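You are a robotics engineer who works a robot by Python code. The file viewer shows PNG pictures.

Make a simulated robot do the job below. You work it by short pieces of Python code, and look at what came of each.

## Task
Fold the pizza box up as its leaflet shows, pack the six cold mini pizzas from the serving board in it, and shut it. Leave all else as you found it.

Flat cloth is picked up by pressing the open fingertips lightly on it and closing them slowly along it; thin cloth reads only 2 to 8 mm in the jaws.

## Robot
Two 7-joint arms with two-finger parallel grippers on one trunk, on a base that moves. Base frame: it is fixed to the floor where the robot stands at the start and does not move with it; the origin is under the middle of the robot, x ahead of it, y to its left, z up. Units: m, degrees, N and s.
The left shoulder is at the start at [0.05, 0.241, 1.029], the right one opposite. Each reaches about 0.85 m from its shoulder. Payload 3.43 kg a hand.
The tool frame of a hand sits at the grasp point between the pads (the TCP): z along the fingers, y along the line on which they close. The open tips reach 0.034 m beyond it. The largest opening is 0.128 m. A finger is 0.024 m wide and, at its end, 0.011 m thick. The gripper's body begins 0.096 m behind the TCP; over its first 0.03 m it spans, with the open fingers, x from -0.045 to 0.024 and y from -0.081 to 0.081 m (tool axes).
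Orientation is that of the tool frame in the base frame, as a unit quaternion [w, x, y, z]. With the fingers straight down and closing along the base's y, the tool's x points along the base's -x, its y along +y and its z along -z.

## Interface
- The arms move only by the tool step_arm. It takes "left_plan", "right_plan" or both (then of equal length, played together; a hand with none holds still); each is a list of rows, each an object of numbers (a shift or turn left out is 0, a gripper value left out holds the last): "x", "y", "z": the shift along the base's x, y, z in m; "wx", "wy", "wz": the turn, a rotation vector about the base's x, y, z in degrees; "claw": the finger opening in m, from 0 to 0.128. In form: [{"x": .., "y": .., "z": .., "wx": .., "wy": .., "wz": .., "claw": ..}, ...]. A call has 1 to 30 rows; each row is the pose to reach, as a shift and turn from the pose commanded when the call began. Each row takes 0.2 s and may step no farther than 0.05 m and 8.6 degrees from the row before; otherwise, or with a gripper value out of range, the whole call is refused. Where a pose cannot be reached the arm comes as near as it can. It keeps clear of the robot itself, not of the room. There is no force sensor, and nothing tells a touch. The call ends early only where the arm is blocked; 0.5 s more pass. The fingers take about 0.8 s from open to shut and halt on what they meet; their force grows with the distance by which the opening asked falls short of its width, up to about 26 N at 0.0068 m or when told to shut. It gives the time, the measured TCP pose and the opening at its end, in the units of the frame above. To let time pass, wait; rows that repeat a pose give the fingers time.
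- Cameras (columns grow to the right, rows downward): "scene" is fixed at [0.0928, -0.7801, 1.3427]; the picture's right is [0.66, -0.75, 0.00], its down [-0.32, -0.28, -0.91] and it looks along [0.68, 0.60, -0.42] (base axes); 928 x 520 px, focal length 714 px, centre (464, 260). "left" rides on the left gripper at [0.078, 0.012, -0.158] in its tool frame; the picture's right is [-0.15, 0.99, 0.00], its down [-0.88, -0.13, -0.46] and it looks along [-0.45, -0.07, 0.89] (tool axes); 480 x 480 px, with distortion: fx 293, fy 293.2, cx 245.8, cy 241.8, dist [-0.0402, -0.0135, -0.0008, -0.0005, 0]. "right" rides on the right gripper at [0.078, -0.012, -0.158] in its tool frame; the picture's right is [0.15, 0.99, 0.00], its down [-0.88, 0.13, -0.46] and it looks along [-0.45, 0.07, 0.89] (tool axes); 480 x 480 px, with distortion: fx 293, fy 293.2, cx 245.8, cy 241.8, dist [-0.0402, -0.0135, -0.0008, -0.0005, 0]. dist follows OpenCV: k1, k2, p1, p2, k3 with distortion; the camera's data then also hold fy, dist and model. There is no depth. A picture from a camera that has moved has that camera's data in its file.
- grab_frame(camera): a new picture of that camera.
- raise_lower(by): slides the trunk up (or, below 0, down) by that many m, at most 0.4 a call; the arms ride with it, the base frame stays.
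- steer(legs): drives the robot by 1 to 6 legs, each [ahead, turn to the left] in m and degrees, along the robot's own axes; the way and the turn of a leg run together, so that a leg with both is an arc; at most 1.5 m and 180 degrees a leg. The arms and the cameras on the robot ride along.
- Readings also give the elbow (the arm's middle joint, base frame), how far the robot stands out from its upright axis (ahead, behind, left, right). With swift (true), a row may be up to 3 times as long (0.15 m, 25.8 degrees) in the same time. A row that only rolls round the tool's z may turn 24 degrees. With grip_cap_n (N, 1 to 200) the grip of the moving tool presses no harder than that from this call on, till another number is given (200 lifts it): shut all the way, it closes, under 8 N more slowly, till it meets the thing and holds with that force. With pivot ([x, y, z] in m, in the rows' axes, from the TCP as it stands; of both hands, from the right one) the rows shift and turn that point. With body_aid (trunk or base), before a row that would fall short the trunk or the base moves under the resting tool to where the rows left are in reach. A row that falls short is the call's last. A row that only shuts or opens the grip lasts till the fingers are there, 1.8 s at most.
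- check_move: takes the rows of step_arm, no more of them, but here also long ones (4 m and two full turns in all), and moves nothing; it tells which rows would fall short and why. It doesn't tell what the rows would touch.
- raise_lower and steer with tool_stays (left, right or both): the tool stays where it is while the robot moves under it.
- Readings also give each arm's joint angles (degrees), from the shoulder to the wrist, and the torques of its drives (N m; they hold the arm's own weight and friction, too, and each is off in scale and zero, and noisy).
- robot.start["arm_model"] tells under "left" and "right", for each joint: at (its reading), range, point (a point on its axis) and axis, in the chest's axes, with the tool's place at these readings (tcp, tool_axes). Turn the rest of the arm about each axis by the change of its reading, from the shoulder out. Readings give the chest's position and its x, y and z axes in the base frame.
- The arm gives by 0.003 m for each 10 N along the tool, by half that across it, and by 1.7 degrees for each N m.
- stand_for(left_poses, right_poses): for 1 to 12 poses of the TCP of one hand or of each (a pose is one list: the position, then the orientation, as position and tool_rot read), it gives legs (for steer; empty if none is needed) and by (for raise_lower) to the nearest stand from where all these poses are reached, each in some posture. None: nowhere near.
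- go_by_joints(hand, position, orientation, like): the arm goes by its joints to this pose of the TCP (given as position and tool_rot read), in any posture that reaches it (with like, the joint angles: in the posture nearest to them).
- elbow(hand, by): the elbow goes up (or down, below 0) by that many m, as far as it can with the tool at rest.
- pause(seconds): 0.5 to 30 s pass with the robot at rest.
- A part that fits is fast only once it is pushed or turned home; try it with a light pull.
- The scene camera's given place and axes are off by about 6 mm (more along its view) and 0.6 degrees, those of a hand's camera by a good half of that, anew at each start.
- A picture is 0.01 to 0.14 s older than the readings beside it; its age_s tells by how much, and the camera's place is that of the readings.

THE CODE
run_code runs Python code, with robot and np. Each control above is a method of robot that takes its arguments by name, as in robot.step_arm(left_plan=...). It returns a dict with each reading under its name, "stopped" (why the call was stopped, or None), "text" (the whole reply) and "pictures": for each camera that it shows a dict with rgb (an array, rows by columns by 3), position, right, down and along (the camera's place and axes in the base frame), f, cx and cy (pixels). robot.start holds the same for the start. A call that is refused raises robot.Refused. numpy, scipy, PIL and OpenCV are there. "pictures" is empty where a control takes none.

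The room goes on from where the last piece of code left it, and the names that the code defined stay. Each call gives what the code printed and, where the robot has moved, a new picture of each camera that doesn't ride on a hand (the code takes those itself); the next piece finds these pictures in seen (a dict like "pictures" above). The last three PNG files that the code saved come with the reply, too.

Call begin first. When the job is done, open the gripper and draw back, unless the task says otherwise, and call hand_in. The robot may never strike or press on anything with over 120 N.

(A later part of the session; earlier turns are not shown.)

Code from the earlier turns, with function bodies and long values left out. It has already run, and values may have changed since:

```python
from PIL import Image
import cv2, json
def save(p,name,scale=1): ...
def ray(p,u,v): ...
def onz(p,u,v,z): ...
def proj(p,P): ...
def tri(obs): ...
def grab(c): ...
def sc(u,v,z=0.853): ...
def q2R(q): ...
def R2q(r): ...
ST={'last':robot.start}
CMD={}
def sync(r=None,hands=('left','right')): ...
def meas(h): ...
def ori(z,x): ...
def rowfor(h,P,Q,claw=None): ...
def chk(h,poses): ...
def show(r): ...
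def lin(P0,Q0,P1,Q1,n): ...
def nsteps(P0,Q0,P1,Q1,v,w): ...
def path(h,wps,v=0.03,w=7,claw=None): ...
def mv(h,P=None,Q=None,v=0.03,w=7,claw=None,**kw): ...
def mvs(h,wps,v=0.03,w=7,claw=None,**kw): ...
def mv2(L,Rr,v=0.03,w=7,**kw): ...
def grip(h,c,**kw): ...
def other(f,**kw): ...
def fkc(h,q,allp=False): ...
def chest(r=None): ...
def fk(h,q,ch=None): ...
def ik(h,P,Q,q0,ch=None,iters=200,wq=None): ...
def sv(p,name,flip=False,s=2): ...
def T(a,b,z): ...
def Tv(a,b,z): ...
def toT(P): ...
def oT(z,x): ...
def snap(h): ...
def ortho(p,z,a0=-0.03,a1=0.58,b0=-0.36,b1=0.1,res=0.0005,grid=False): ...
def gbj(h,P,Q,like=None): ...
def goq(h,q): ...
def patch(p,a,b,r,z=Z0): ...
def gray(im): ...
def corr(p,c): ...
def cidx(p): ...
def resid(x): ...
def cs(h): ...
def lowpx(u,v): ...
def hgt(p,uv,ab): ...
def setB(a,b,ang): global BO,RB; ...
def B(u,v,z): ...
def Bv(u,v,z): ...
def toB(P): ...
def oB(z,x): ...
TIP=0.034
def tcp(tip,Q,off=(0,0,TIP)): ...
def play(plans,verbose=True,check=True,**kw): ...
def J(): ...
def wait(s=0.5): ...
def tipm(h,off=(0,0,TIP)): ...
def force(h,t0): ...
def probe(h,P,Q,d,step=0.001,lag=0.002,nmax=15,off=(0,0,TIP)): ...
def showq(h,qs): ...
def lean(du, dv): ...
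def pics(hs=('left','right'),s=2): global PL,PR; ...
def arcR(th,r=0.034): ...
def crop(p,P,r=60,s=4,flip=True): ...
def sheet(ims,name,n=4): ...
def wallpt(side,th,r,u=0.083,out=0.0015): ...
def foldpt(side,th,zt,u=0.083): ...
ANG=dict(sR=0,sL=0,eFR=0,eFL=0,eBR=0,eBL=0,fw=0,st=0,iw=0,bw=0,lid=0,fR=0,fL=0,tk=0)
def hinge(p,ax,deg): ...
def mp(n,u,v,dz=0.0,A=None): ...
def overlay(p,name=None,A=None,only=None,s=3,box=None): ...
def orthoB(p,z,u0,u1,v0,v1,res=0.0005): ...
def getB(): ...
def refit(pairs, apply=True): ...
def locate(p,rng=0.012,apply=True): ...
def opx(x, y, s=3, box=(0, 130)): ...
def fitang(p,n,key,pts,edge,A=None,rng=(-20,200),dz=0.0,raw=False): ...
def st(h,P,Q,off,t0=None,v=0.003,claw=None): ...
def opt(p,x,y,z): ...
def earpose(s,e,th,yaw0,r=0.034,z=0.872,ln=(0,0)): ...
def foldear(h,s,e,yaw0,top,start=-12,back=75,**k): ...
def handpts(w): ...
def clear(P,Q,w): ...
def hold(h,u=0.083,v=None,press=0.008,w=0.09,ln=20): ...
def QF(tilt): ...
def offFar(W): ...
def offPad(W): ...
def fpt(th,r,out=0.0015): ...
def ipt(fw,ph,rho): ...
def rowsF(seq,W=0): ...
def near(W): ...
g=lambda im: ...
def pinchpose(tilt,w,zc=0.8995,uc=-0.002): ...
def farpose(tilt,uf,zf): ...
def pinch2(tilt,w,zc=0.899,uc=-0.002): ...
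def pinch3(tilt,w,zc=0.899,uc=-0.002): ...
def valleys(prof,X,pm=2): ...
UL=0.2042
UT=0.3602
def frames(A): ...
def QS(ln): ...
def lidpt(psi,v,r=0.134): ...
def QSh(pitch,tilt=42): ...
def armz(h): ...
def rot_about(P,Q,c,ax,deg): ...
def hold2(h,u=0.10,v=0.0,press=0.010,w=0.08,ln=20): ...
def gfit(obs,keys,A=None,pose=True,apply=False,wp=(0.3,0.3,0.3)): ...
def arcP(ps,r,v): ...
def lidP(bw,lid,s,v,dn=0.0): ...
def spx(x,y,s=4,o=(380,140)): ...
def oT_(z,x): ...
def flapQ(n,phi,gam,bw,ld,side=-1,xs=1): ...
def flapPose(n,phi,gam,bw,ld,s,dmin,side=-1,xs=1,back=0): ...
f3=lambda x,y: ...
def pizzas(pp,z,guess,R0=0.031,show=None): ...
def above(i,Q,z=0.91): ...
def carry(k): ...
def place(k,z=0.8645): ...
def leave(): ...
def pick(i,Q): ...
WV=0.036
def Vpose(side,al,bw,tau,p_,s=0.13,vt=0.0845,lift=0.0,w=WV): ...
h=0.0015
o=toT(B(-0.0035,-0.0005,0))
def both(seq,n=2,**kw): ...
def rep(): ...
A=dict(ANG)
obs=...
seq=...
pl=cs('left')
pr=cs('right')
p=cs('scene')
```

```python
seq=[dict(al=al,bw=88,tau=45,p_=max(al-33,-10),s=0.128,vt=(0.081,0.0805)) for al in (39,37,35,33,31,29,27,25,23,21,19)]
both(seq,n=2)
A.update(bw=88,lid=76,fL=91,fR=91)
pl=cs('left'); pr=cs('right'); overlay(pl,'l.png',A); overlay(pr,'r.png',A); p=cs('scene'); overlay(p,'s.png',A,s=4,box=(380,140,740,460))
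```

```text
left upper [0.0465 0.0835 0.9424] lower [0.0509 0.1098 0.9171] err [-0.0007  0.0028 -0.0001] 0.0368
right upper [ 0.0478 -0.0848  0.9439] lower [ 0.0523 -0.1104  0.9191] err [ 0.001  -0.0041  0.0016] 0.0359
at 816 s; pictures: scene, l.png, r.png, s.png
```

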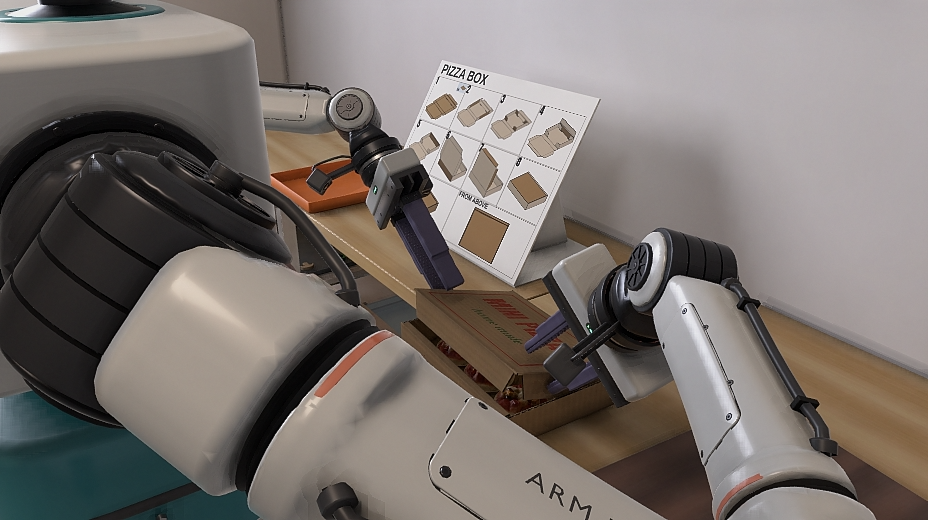

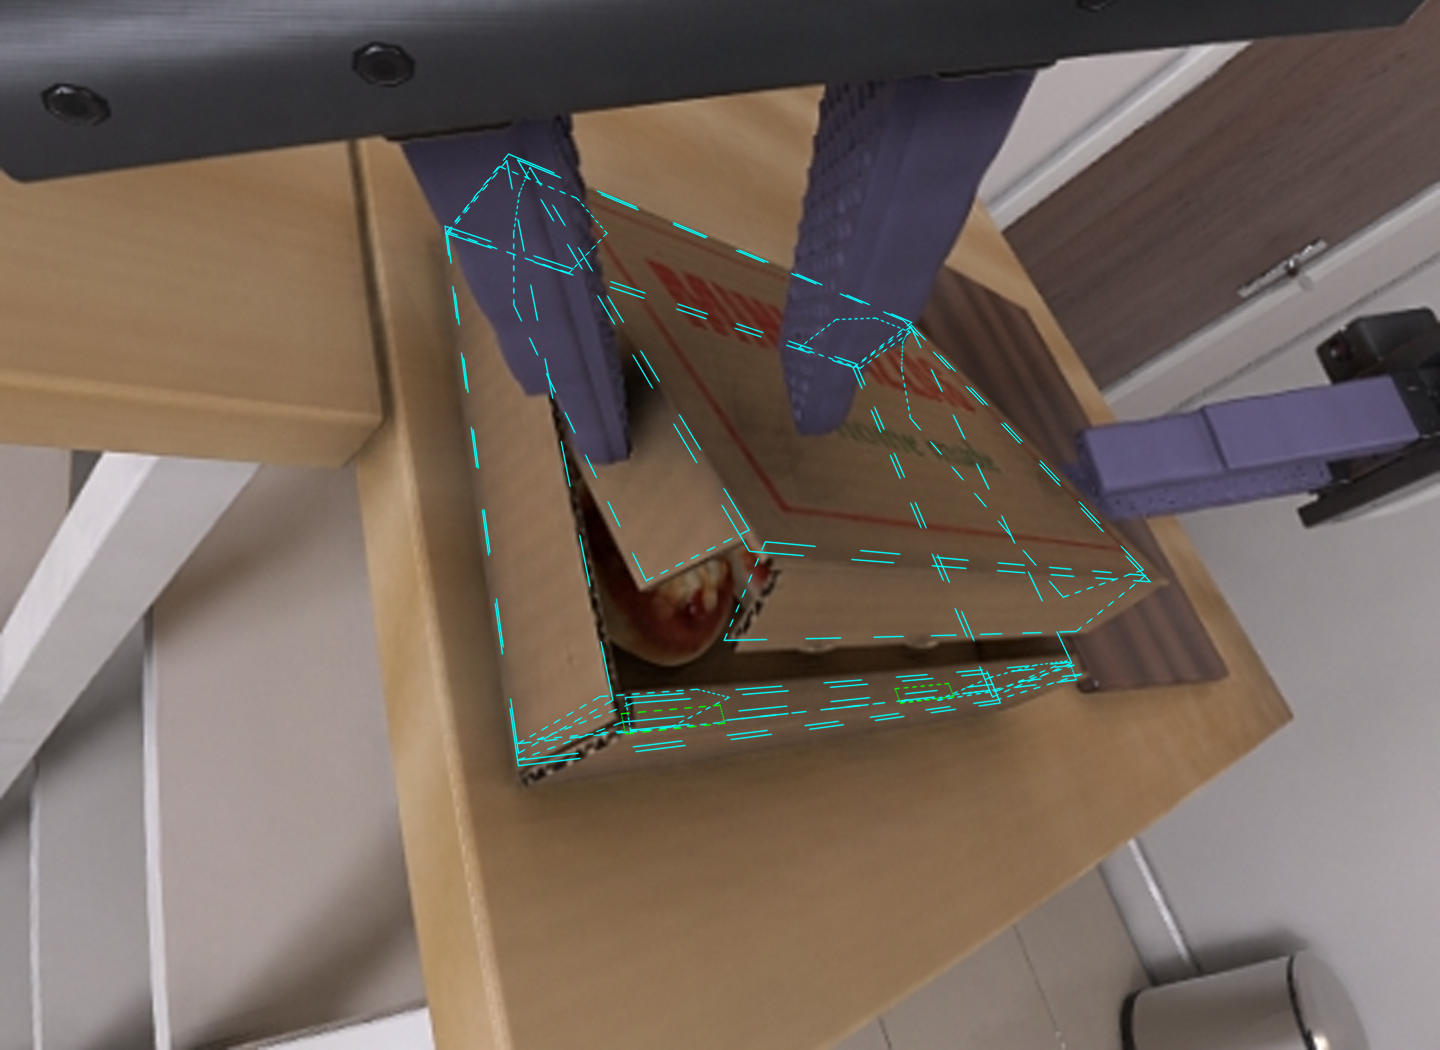

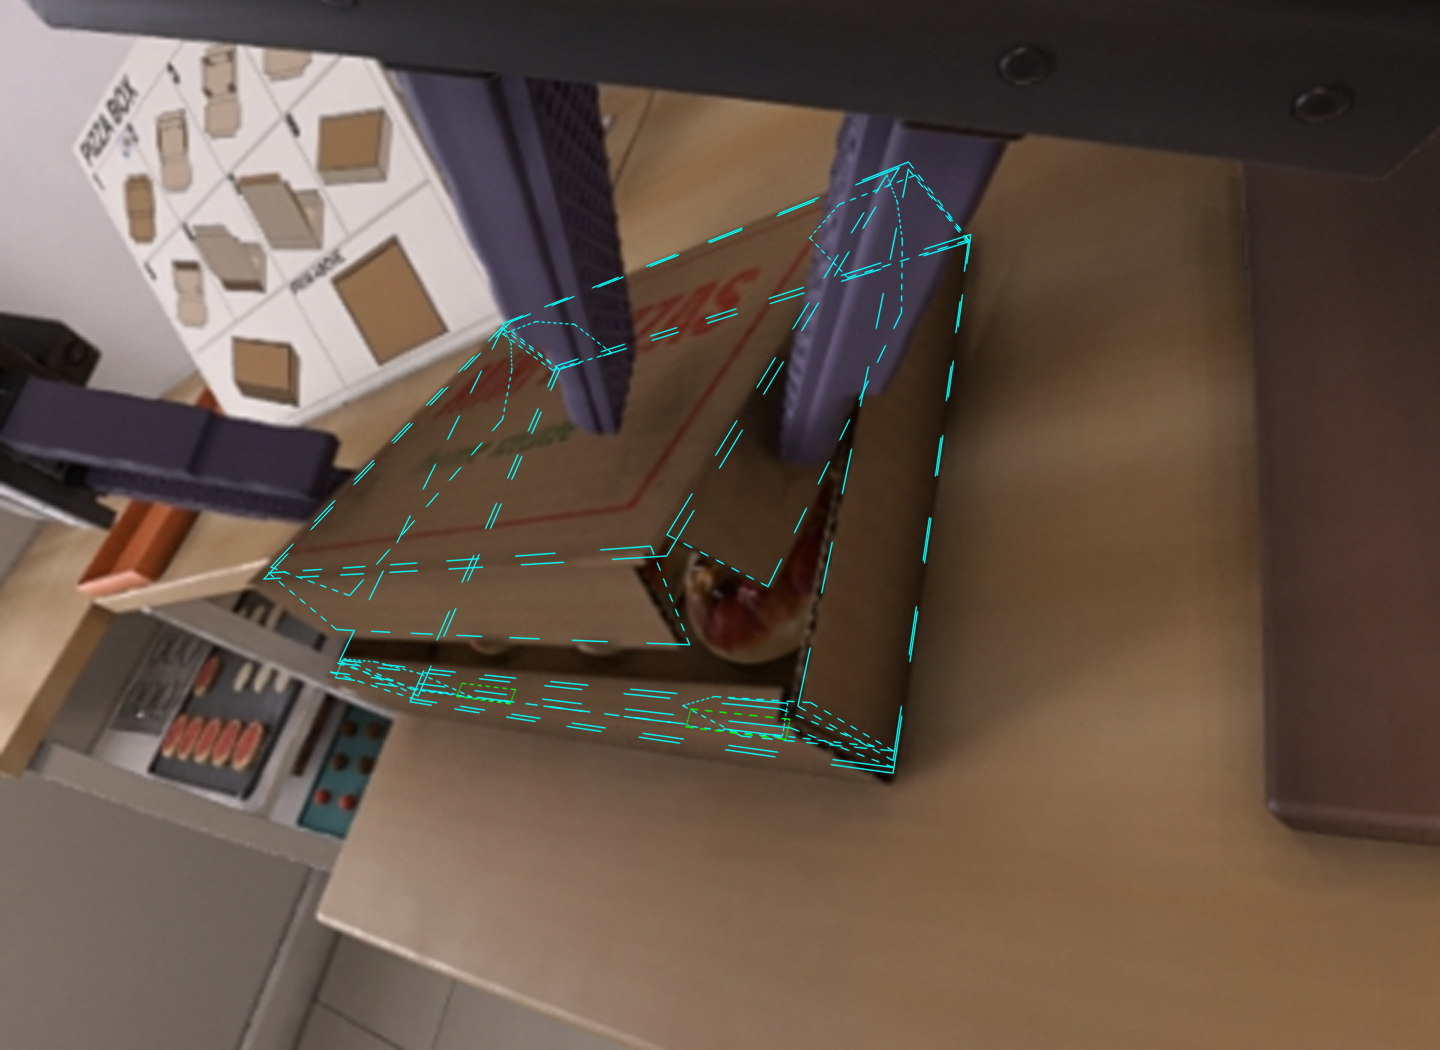

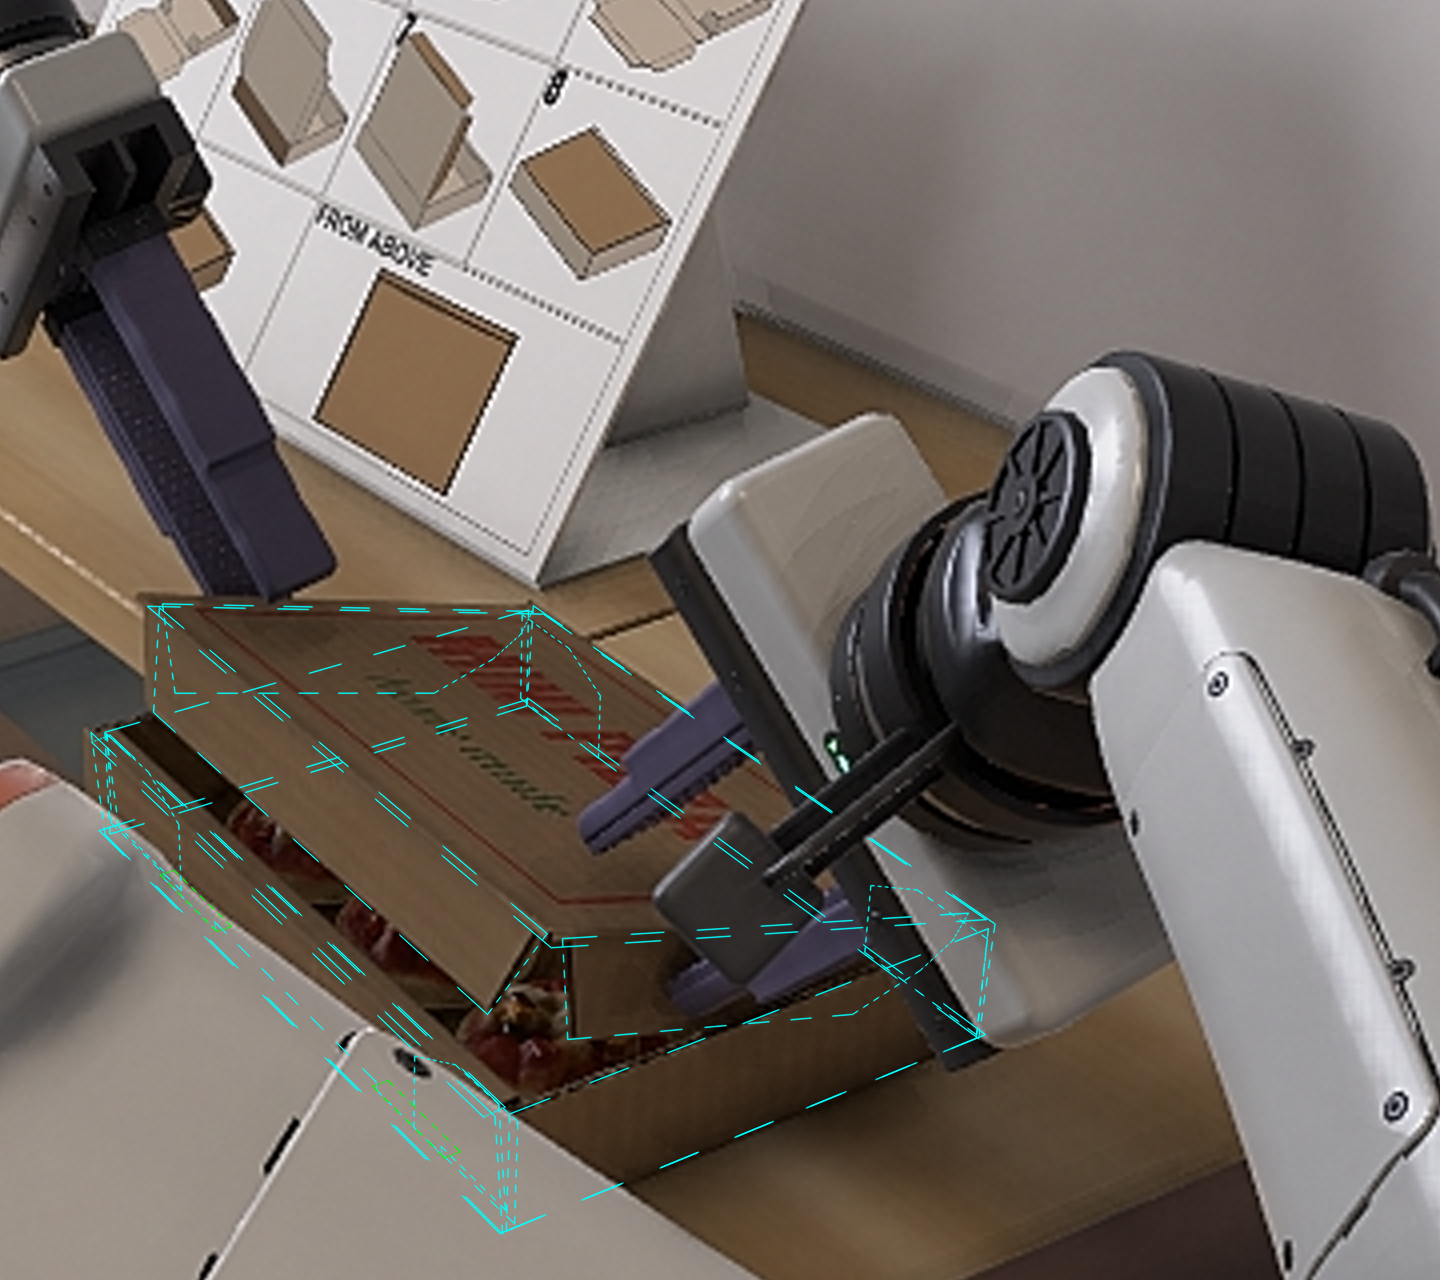

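```python
def zoomh(pp,x0,y0,x1,y1,s=8):
    im=g(pp['rgb'][::-1,::-1]); return cv2.resize(im[y0:y1,x0:x1],None,fx=s,fy=s,interpolation=cv2.INTER_CUBIC)
Image.fromarray(zoomh(pl,165,300,395,400,6)).save('zl.png'); Image.fromarray(zoomh(pr,80,300,310,400,6)).save('zr.png')
```

```text
at 816 s; pictures: zl.png, zr.png
```

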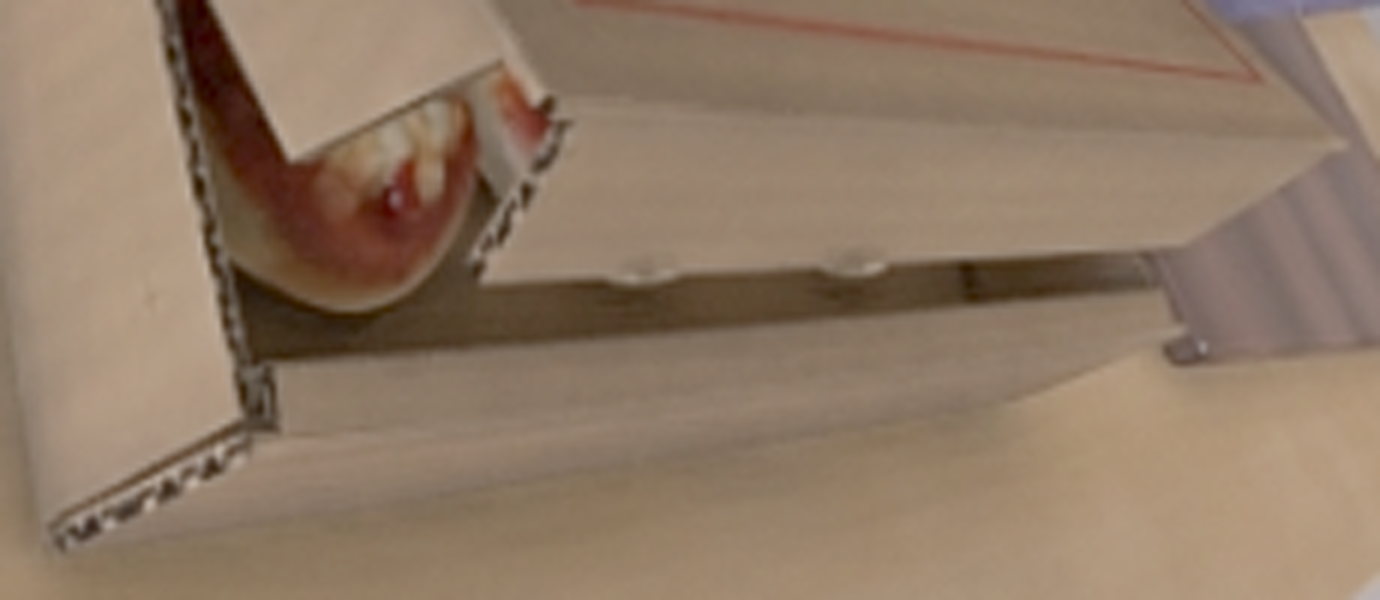

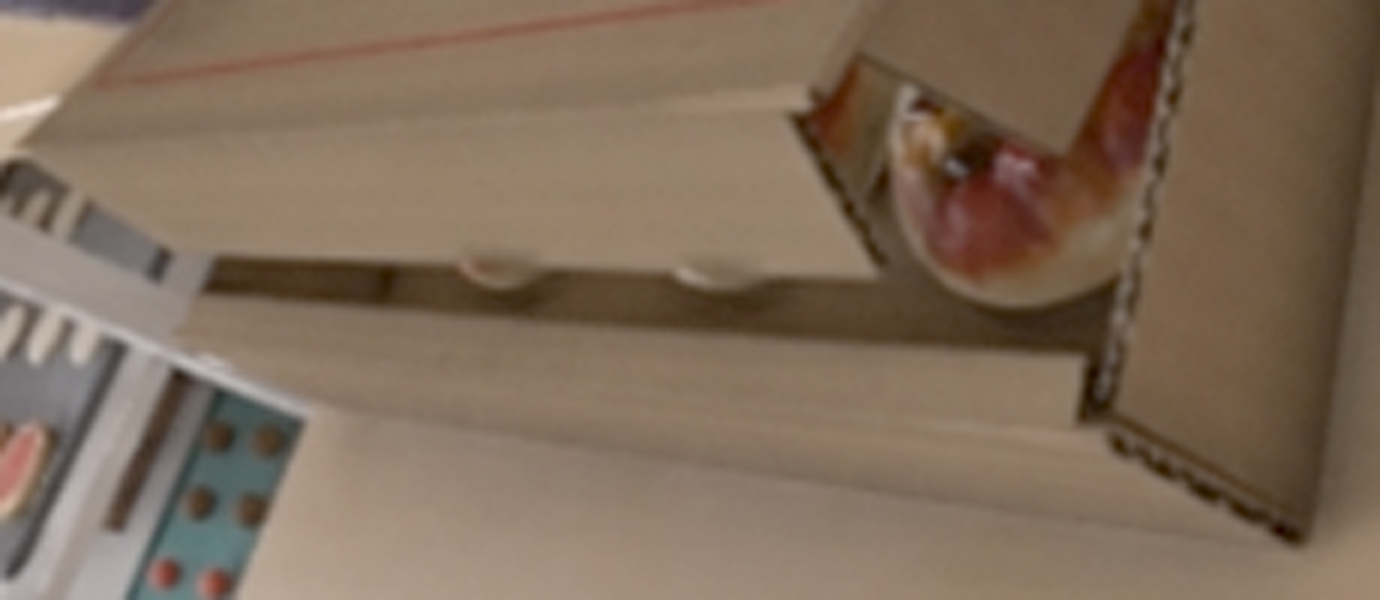

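```python
zl=lambda x,y: opx(x,y,6,(165,300)); zr=lambda x,y: opx(x,y,6,(80,300))
for n,a,b in [('tuck L',(482,286),(172,254)),('tuck R',(1178,248),(874,278)),('wall in L',(275,361),(200,293)),('wall in R',(1160,288),(1083,352)),('wall out L',(278,436),(172,328)),('wall out R',(1183,326),(1076,427)),('lid front L',(548,95),(22,146)),('lid front R',(1345,140),(812,88))]:
    X,e=tri([(pl,*zl(*a)),(pr,*zr(*b))]); print(n,toB(X),e)
```

```text
tuck L [0.0059 0.0919 0.9161] [0.0001, 0.0001]
tuck R [ 0.0076 -0.0914  0.9163] [0.0, 0.0]
wall in L [0.004  0.1092 0.9006] [0.0, 0.0]
wall in R [ 0.0054 -0.1104  0.9022] [0.0003, 0.0003]
wall out L [-0.0035  0.1117  0.9015] [0.0002, 0.0002]
wall out R [-0.0021 -0.1119  0.9024] [0.0002, 0.0002]
lid front L [0.0139 0.1079 0.9447] [0.0002, 0.0002]
lid front R [ 0.0149 -0.1092  0.9467] [0.0002, 0.0002]
at 816 s; pictures: none, as the robot has not moved
```

```python
seq=[dict(al=al,bw=87,tau=tau,p_=-10,s=0.128,vt=(vt+0.0003,vt-0.0003)) for al,tau,vt in [(18,41,0.082),(17,37,0.083),(16.3,33,0.084),(16,28,0.0848),(16,23,0.085),(16,18,0.085),(16,13,0.085),(16,8,0.085),(16,3,0.085)]]
both(seq,n=2)
pl=cs('left'); A.update(fL=84,fR=84); overlay(pl,'l0.png',A)
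seq=[dict(al=al,bw=bw,tau=3,p_=-10,s=0.128,vt=0.085) for al,bw in [(15,86),(14,85),(13,84.5),(12,84),(11,84),(10,84),(9,84)]]
both(seq,n=2)
A.update(bw=85,lid=86)
pl=cs('left'); pr=cs('right'); overlay(pl,'l.png',A); overlay(pr,'r.png',A)
```

```text
left upper [0.0445 0.0846 0.937 ] lower [0.0449 0.1204 0.9353] err [-0.001  -0.0009  0.0008] 0.0358
right upper [ 0.0434 -0.085   0.9373] lower [ 0.0437 -0.1206  0.9356] err [-0.0019 -0.      0.0011] 0.0356
left upper [0.0412 0.0853 0.921 ] lower [0.0416 0.121  0.9192] err [-0.0027  0.0001  0.0002] 0.0358
right upper [ 0.0419 -0.0871  0.922 ] lower [ 0.0422 -0.1223  0.9201] err [-0.0018 -0.0018  0.0011] 0.0353
at 823 s; pictures: scene, l0.png, l.png, r.png
```

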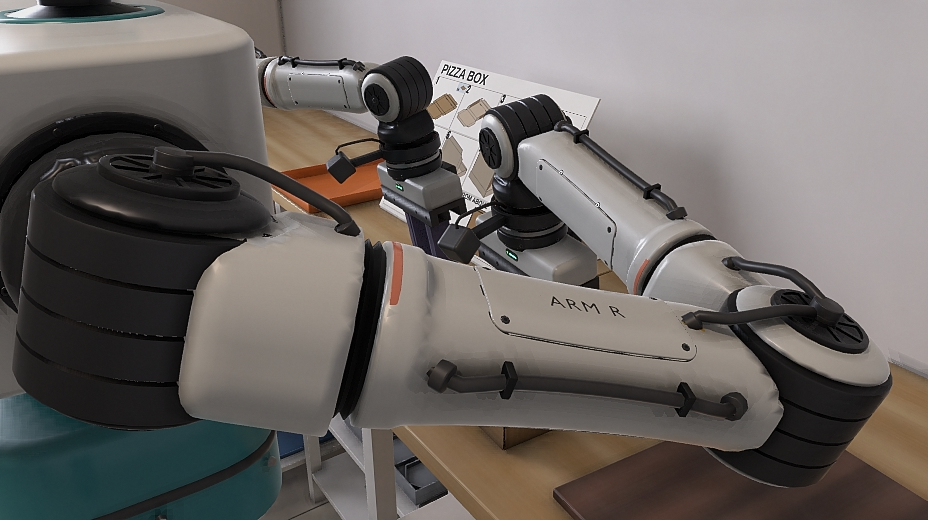

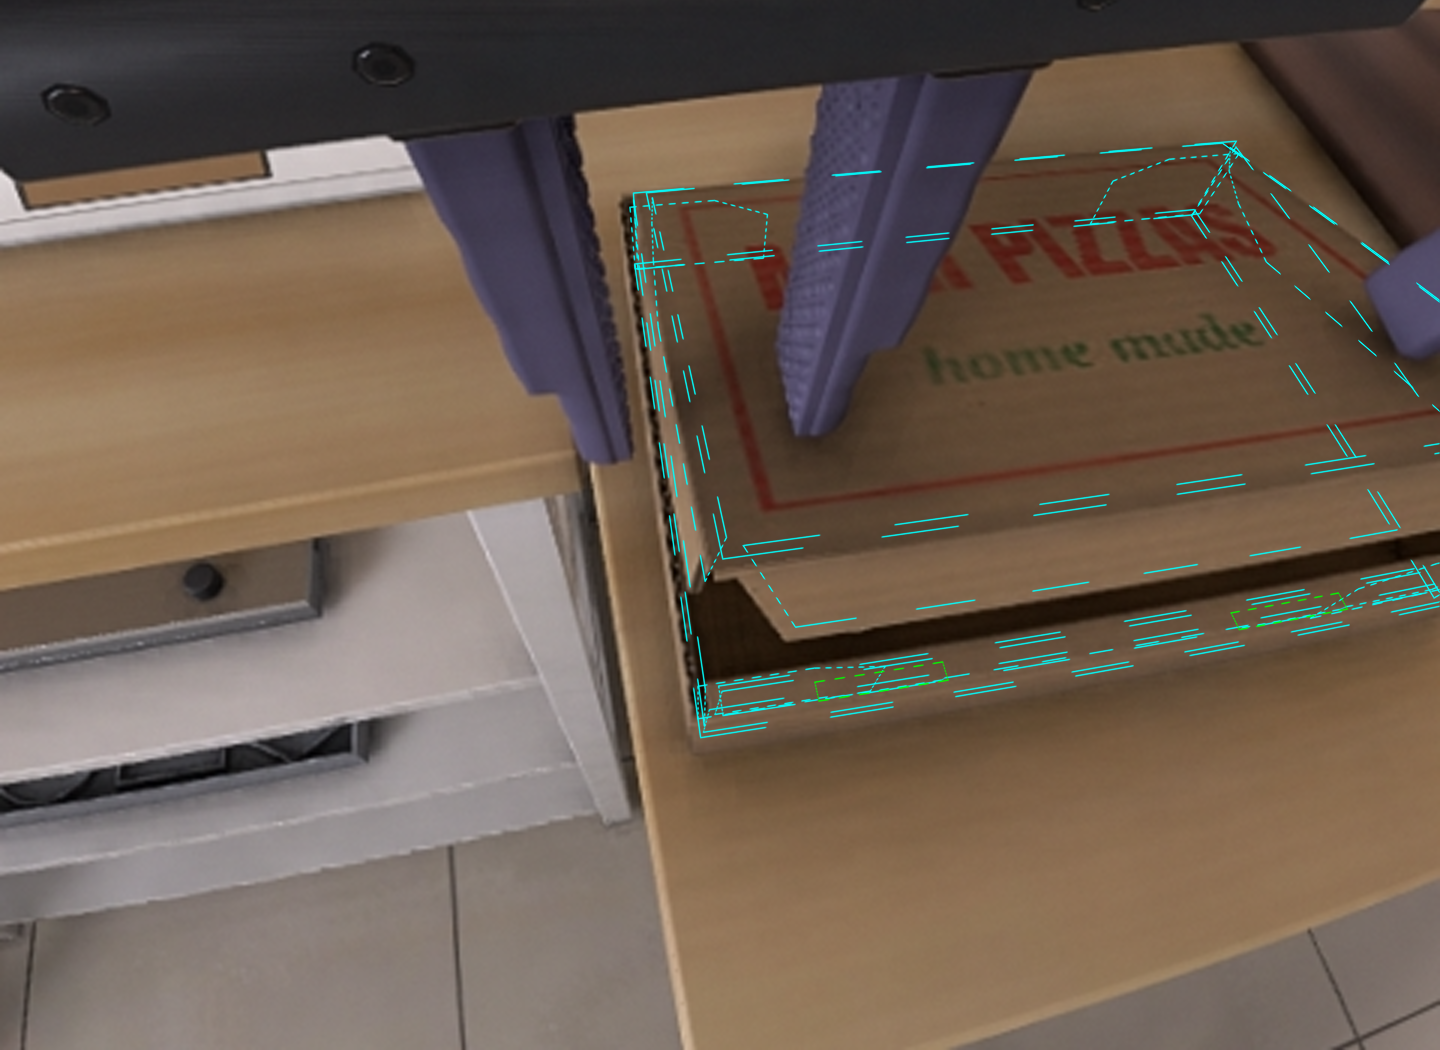

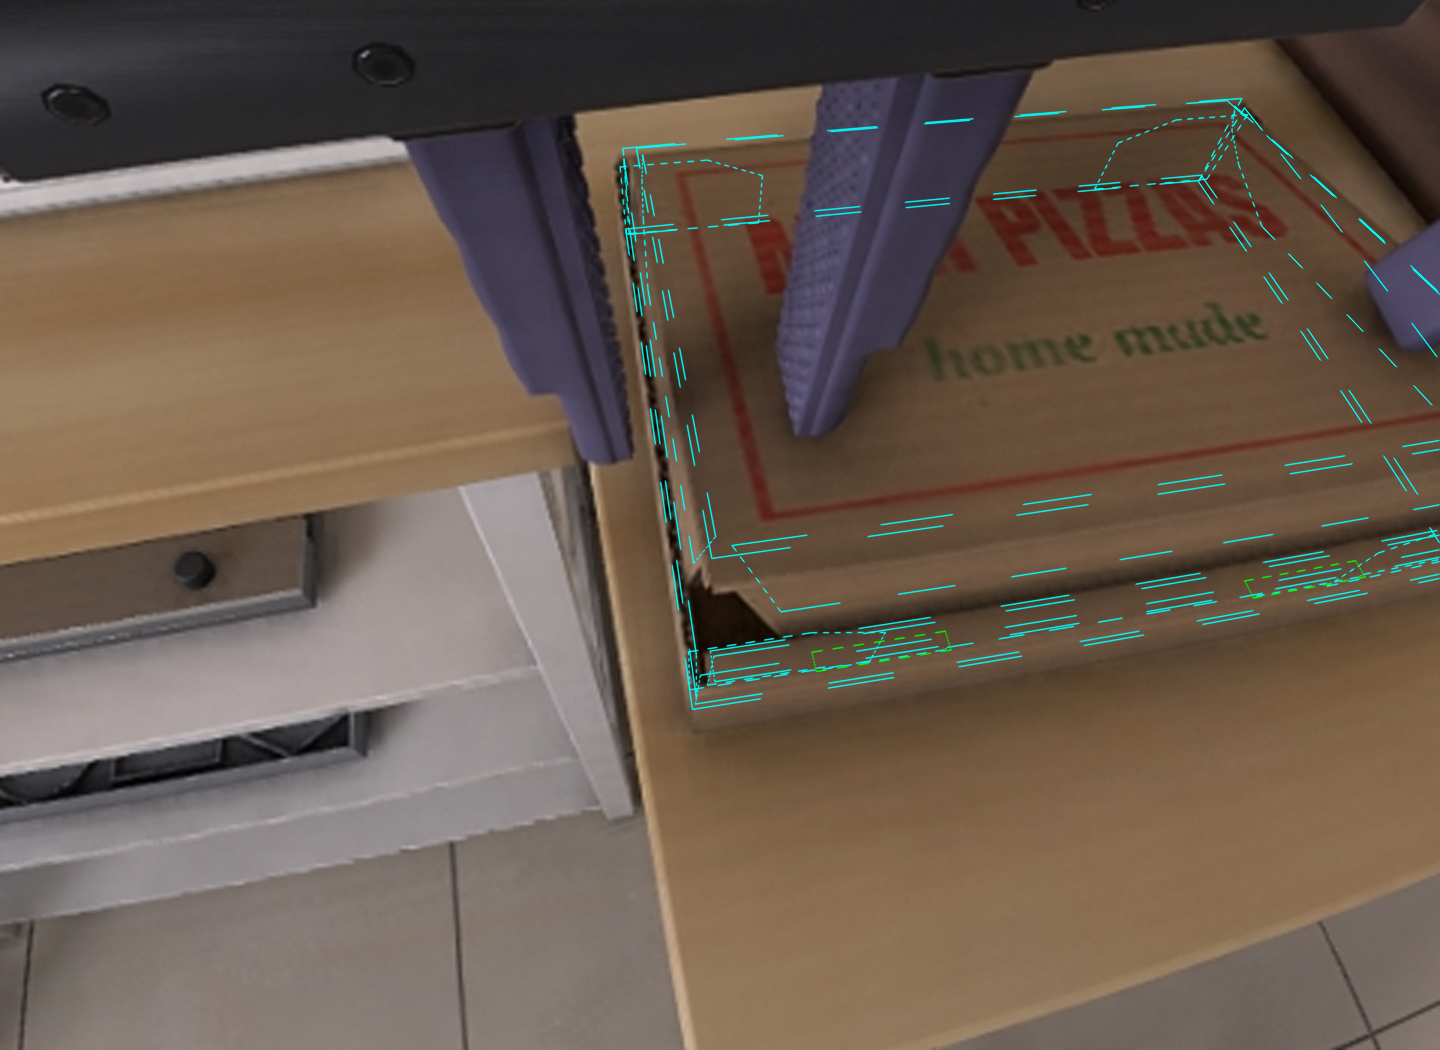

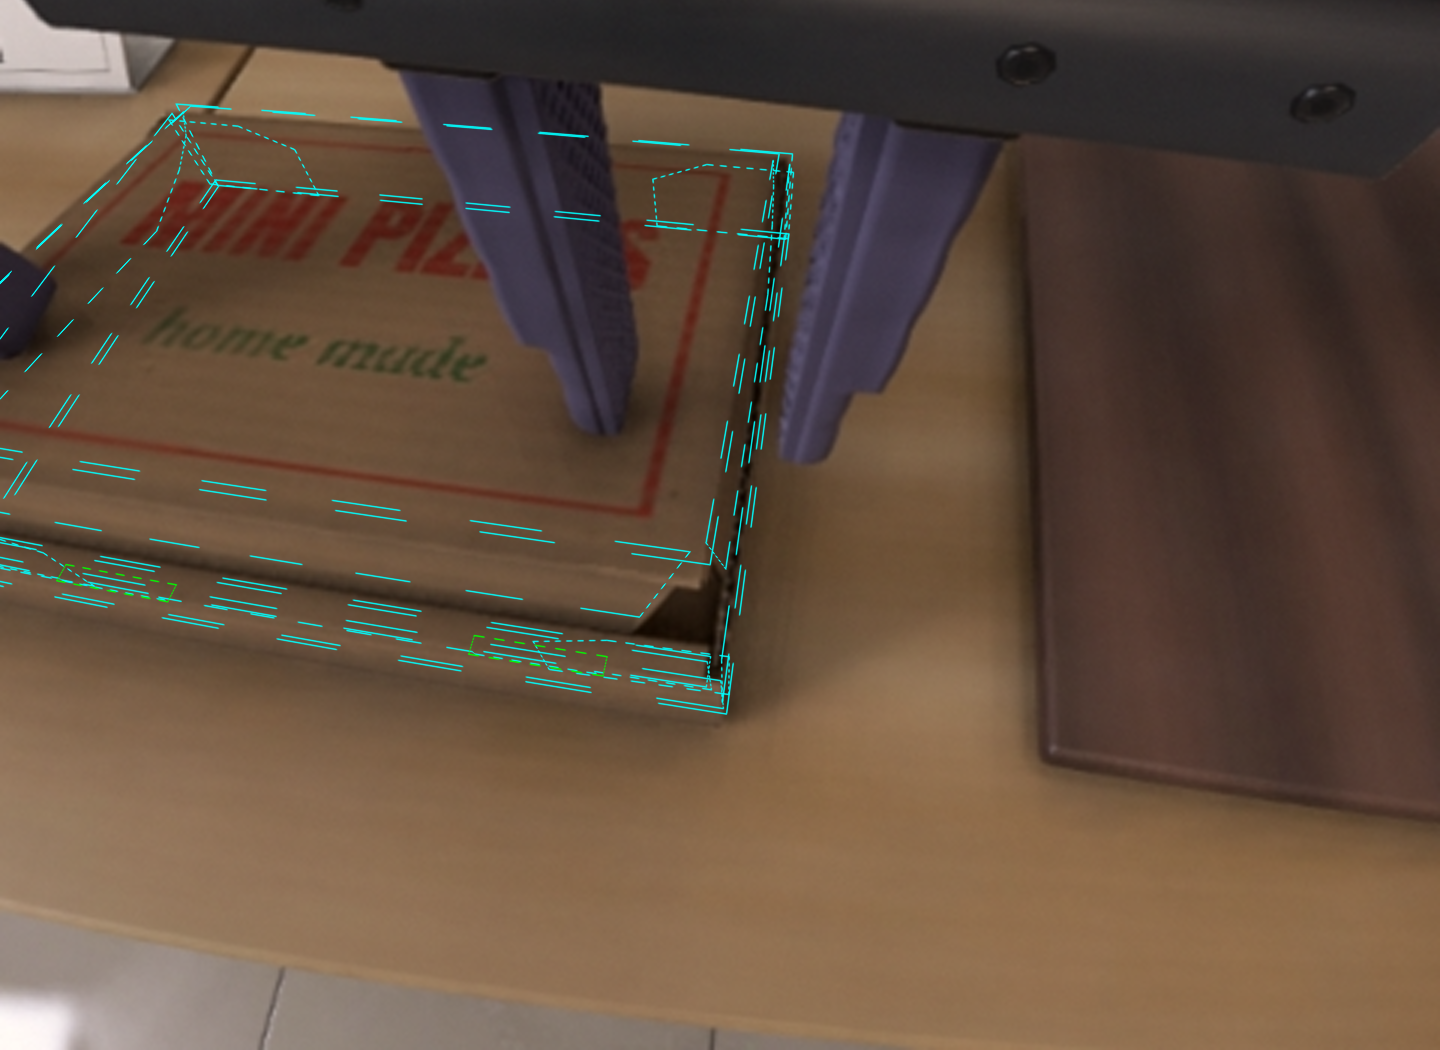

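```python
t0L=np.array(ST['last']['left_joint torques']); t0R=np.array(ST['last']['right_joint torques'])
for als in ([(8,85),(7,85),(6,85.5),(5,86)],[(4,86.5),(3,87),(2,87.5),(1,88)],[(0,88),(-0.7,88)]):
    both([dict(al=al,bw=bw,tau=1,p_=-10,s=0.128,vt=0.085) for al,bw in als],n=2)
    FL,FR=RB.inv().apply(force('left',t0L)),RB.inv().apply(force('right',t0R)); print('F',FL.round(1),FR.round(1))
    if max(FL[2],FR[2])>9: break
A.update(bw=90,lid=90)
pl=cs('left'); pr=cs('right'); overlay(pl,'l.png',A,only=['lid']); overlay(pr,'r.png',A,only=['lid'])
```

```text
left upper [0.0401 0.0857 0.9128] lower [0.0402 0.1215 0.9121] err [-0.0011  0.0007  0.0006] 0.0358
right upper [ 0.0412 -0.087   0.9133] lower [ 0.0412 -0.1228  0.9127] err [-0.     -0.002   0.0012] 0.0358
F [-0.3  1.4  1. ] [-0.1  0.4 -0.4]
left upper [0.0392 0.085  0.9037] lower [0.0393 0.1207 0.903 ] err [-0.0003 -0.      0.0003] 0.0358
right upper [ 0.0384 -0.0862  0.9034] lower [ 0.0384 -0.122   0.9029] err [-0.001  -0.001   0.0001] 0.0358
F [-0.4  1.1  1.9] [-0.3 -0.6 -0.1]
left upper [0.0373 0.0855 0.9004] lower [0.0374 0.1213 0.8997] err [-0.0021  0.0005  0.0008] 0.0358
right upper [ 0.0383 -0.0849  0.9018] lower [ 0.0383 -0.1201  0.9013] err [-0.001   0.0006  0.0023] 0.0352
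F [-0.  2.  1.] [-0.5 -0.6  1. ]
at 828 s; pictures: scene, l.png, r.png
```

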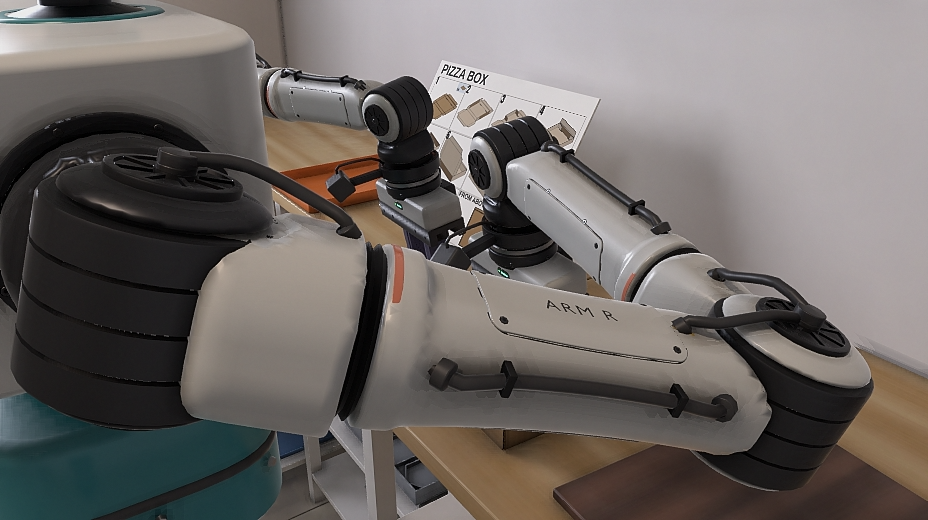

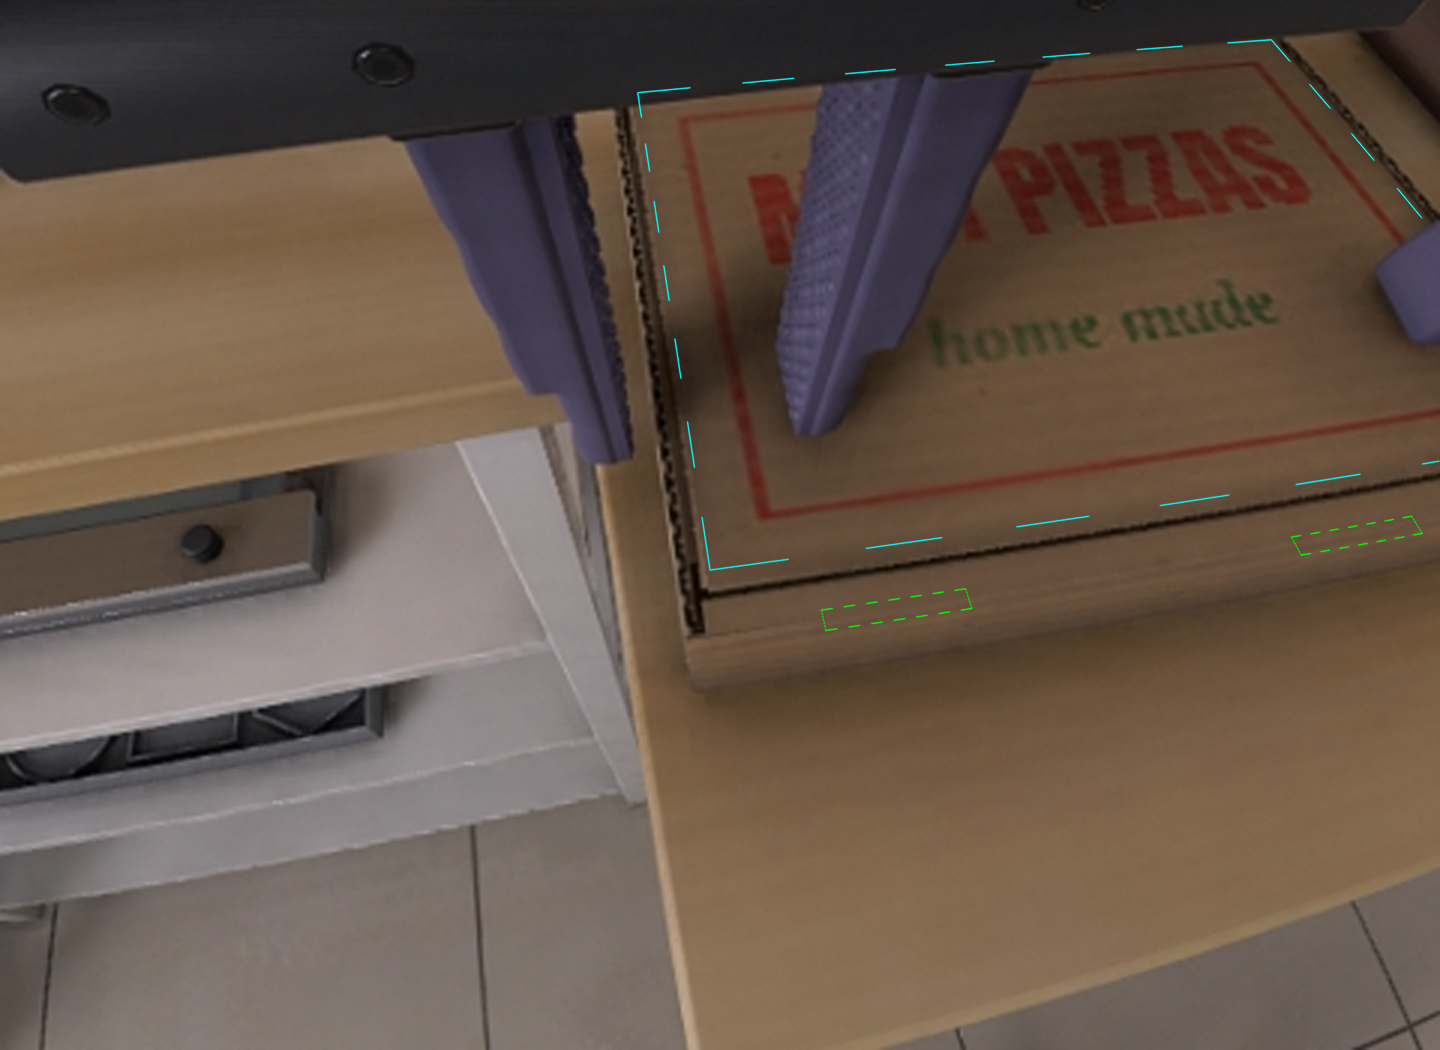

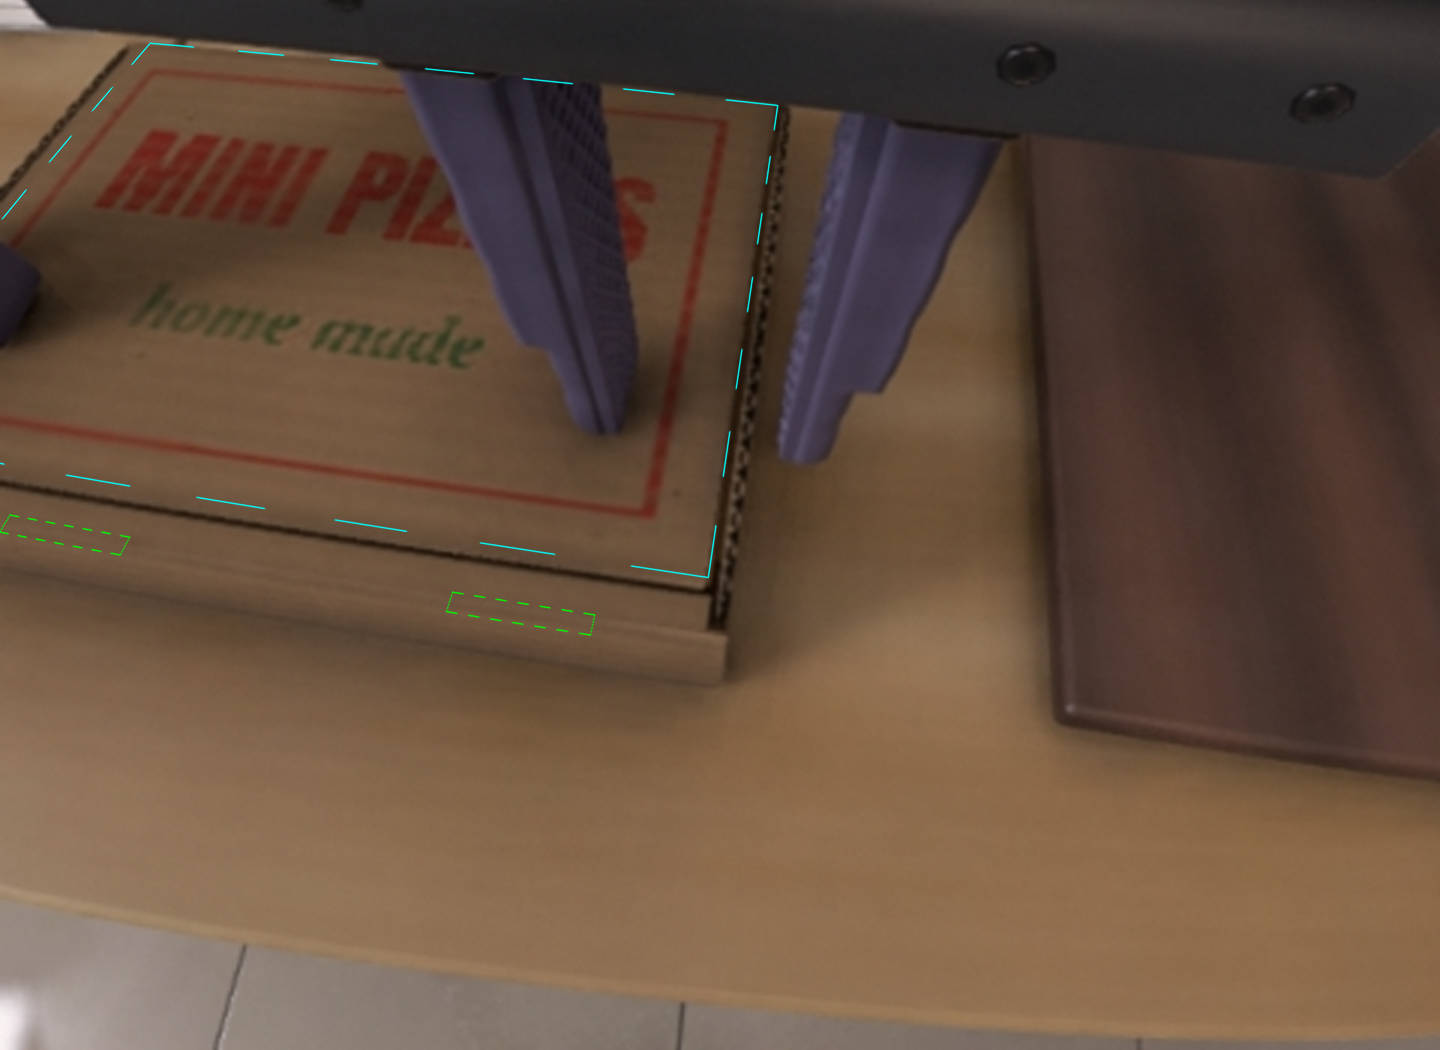

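```python
def redpts(pp):
    pass
for lf in (0.003,0.007,0.013):
    both([dict(al=0,bw=88,tau=1,p_=-10,s=0.128,vt=0.085,lift=lf)],n=4)
pl1=cs('left'); pr1=cs('right'); overlay(pl1,'l0.png',A,only=['lid'])
ST['last']=robot.pause(seconds=15)
pl=cs('left'); pr=cs('right'); overlay(pl,'l.png',A,only=['lid']); overlay(pr,'r.png',A,only=['lid'])
```

```text
left upper [0.0382 0.0845 0.9057] lower [0.0383 0.1203 0.905 ] err [-0.0011 -0.0004  0.0016] 0.0358
right upper [ 0.0374 -0.0869  0.9051] lower [ 0.0375 -0.1224  0.9046] err [-0.0019 -0.0016  0.0011] 0.0355
left upper [0.0366 0.085  0.9071] lower [0.0367 0.1208 0.9064] err [-0.0027  0.     -0.001 ] 0.0358
right upper [ 0.0386 -0.086   0.9084] lower [ 0.0386 -0.1215  0.9079] err [-0.0007 -0.0007  0.0004] 0.0355
left upper [0.0372 0.085  0.9163] lower [0.0373 0.1208 0.9156] err [-0.0021 -0.      0.0022] 0.0358
right upper [ 0.0384 -0.0866  0.9155] lower [ 0.0384 -0.1221  0.915 ] err [-0.0009 -0.0013  0.0015] 0.0355
at 846 s; pictures: scene, l0.png, l.png, r.png
```

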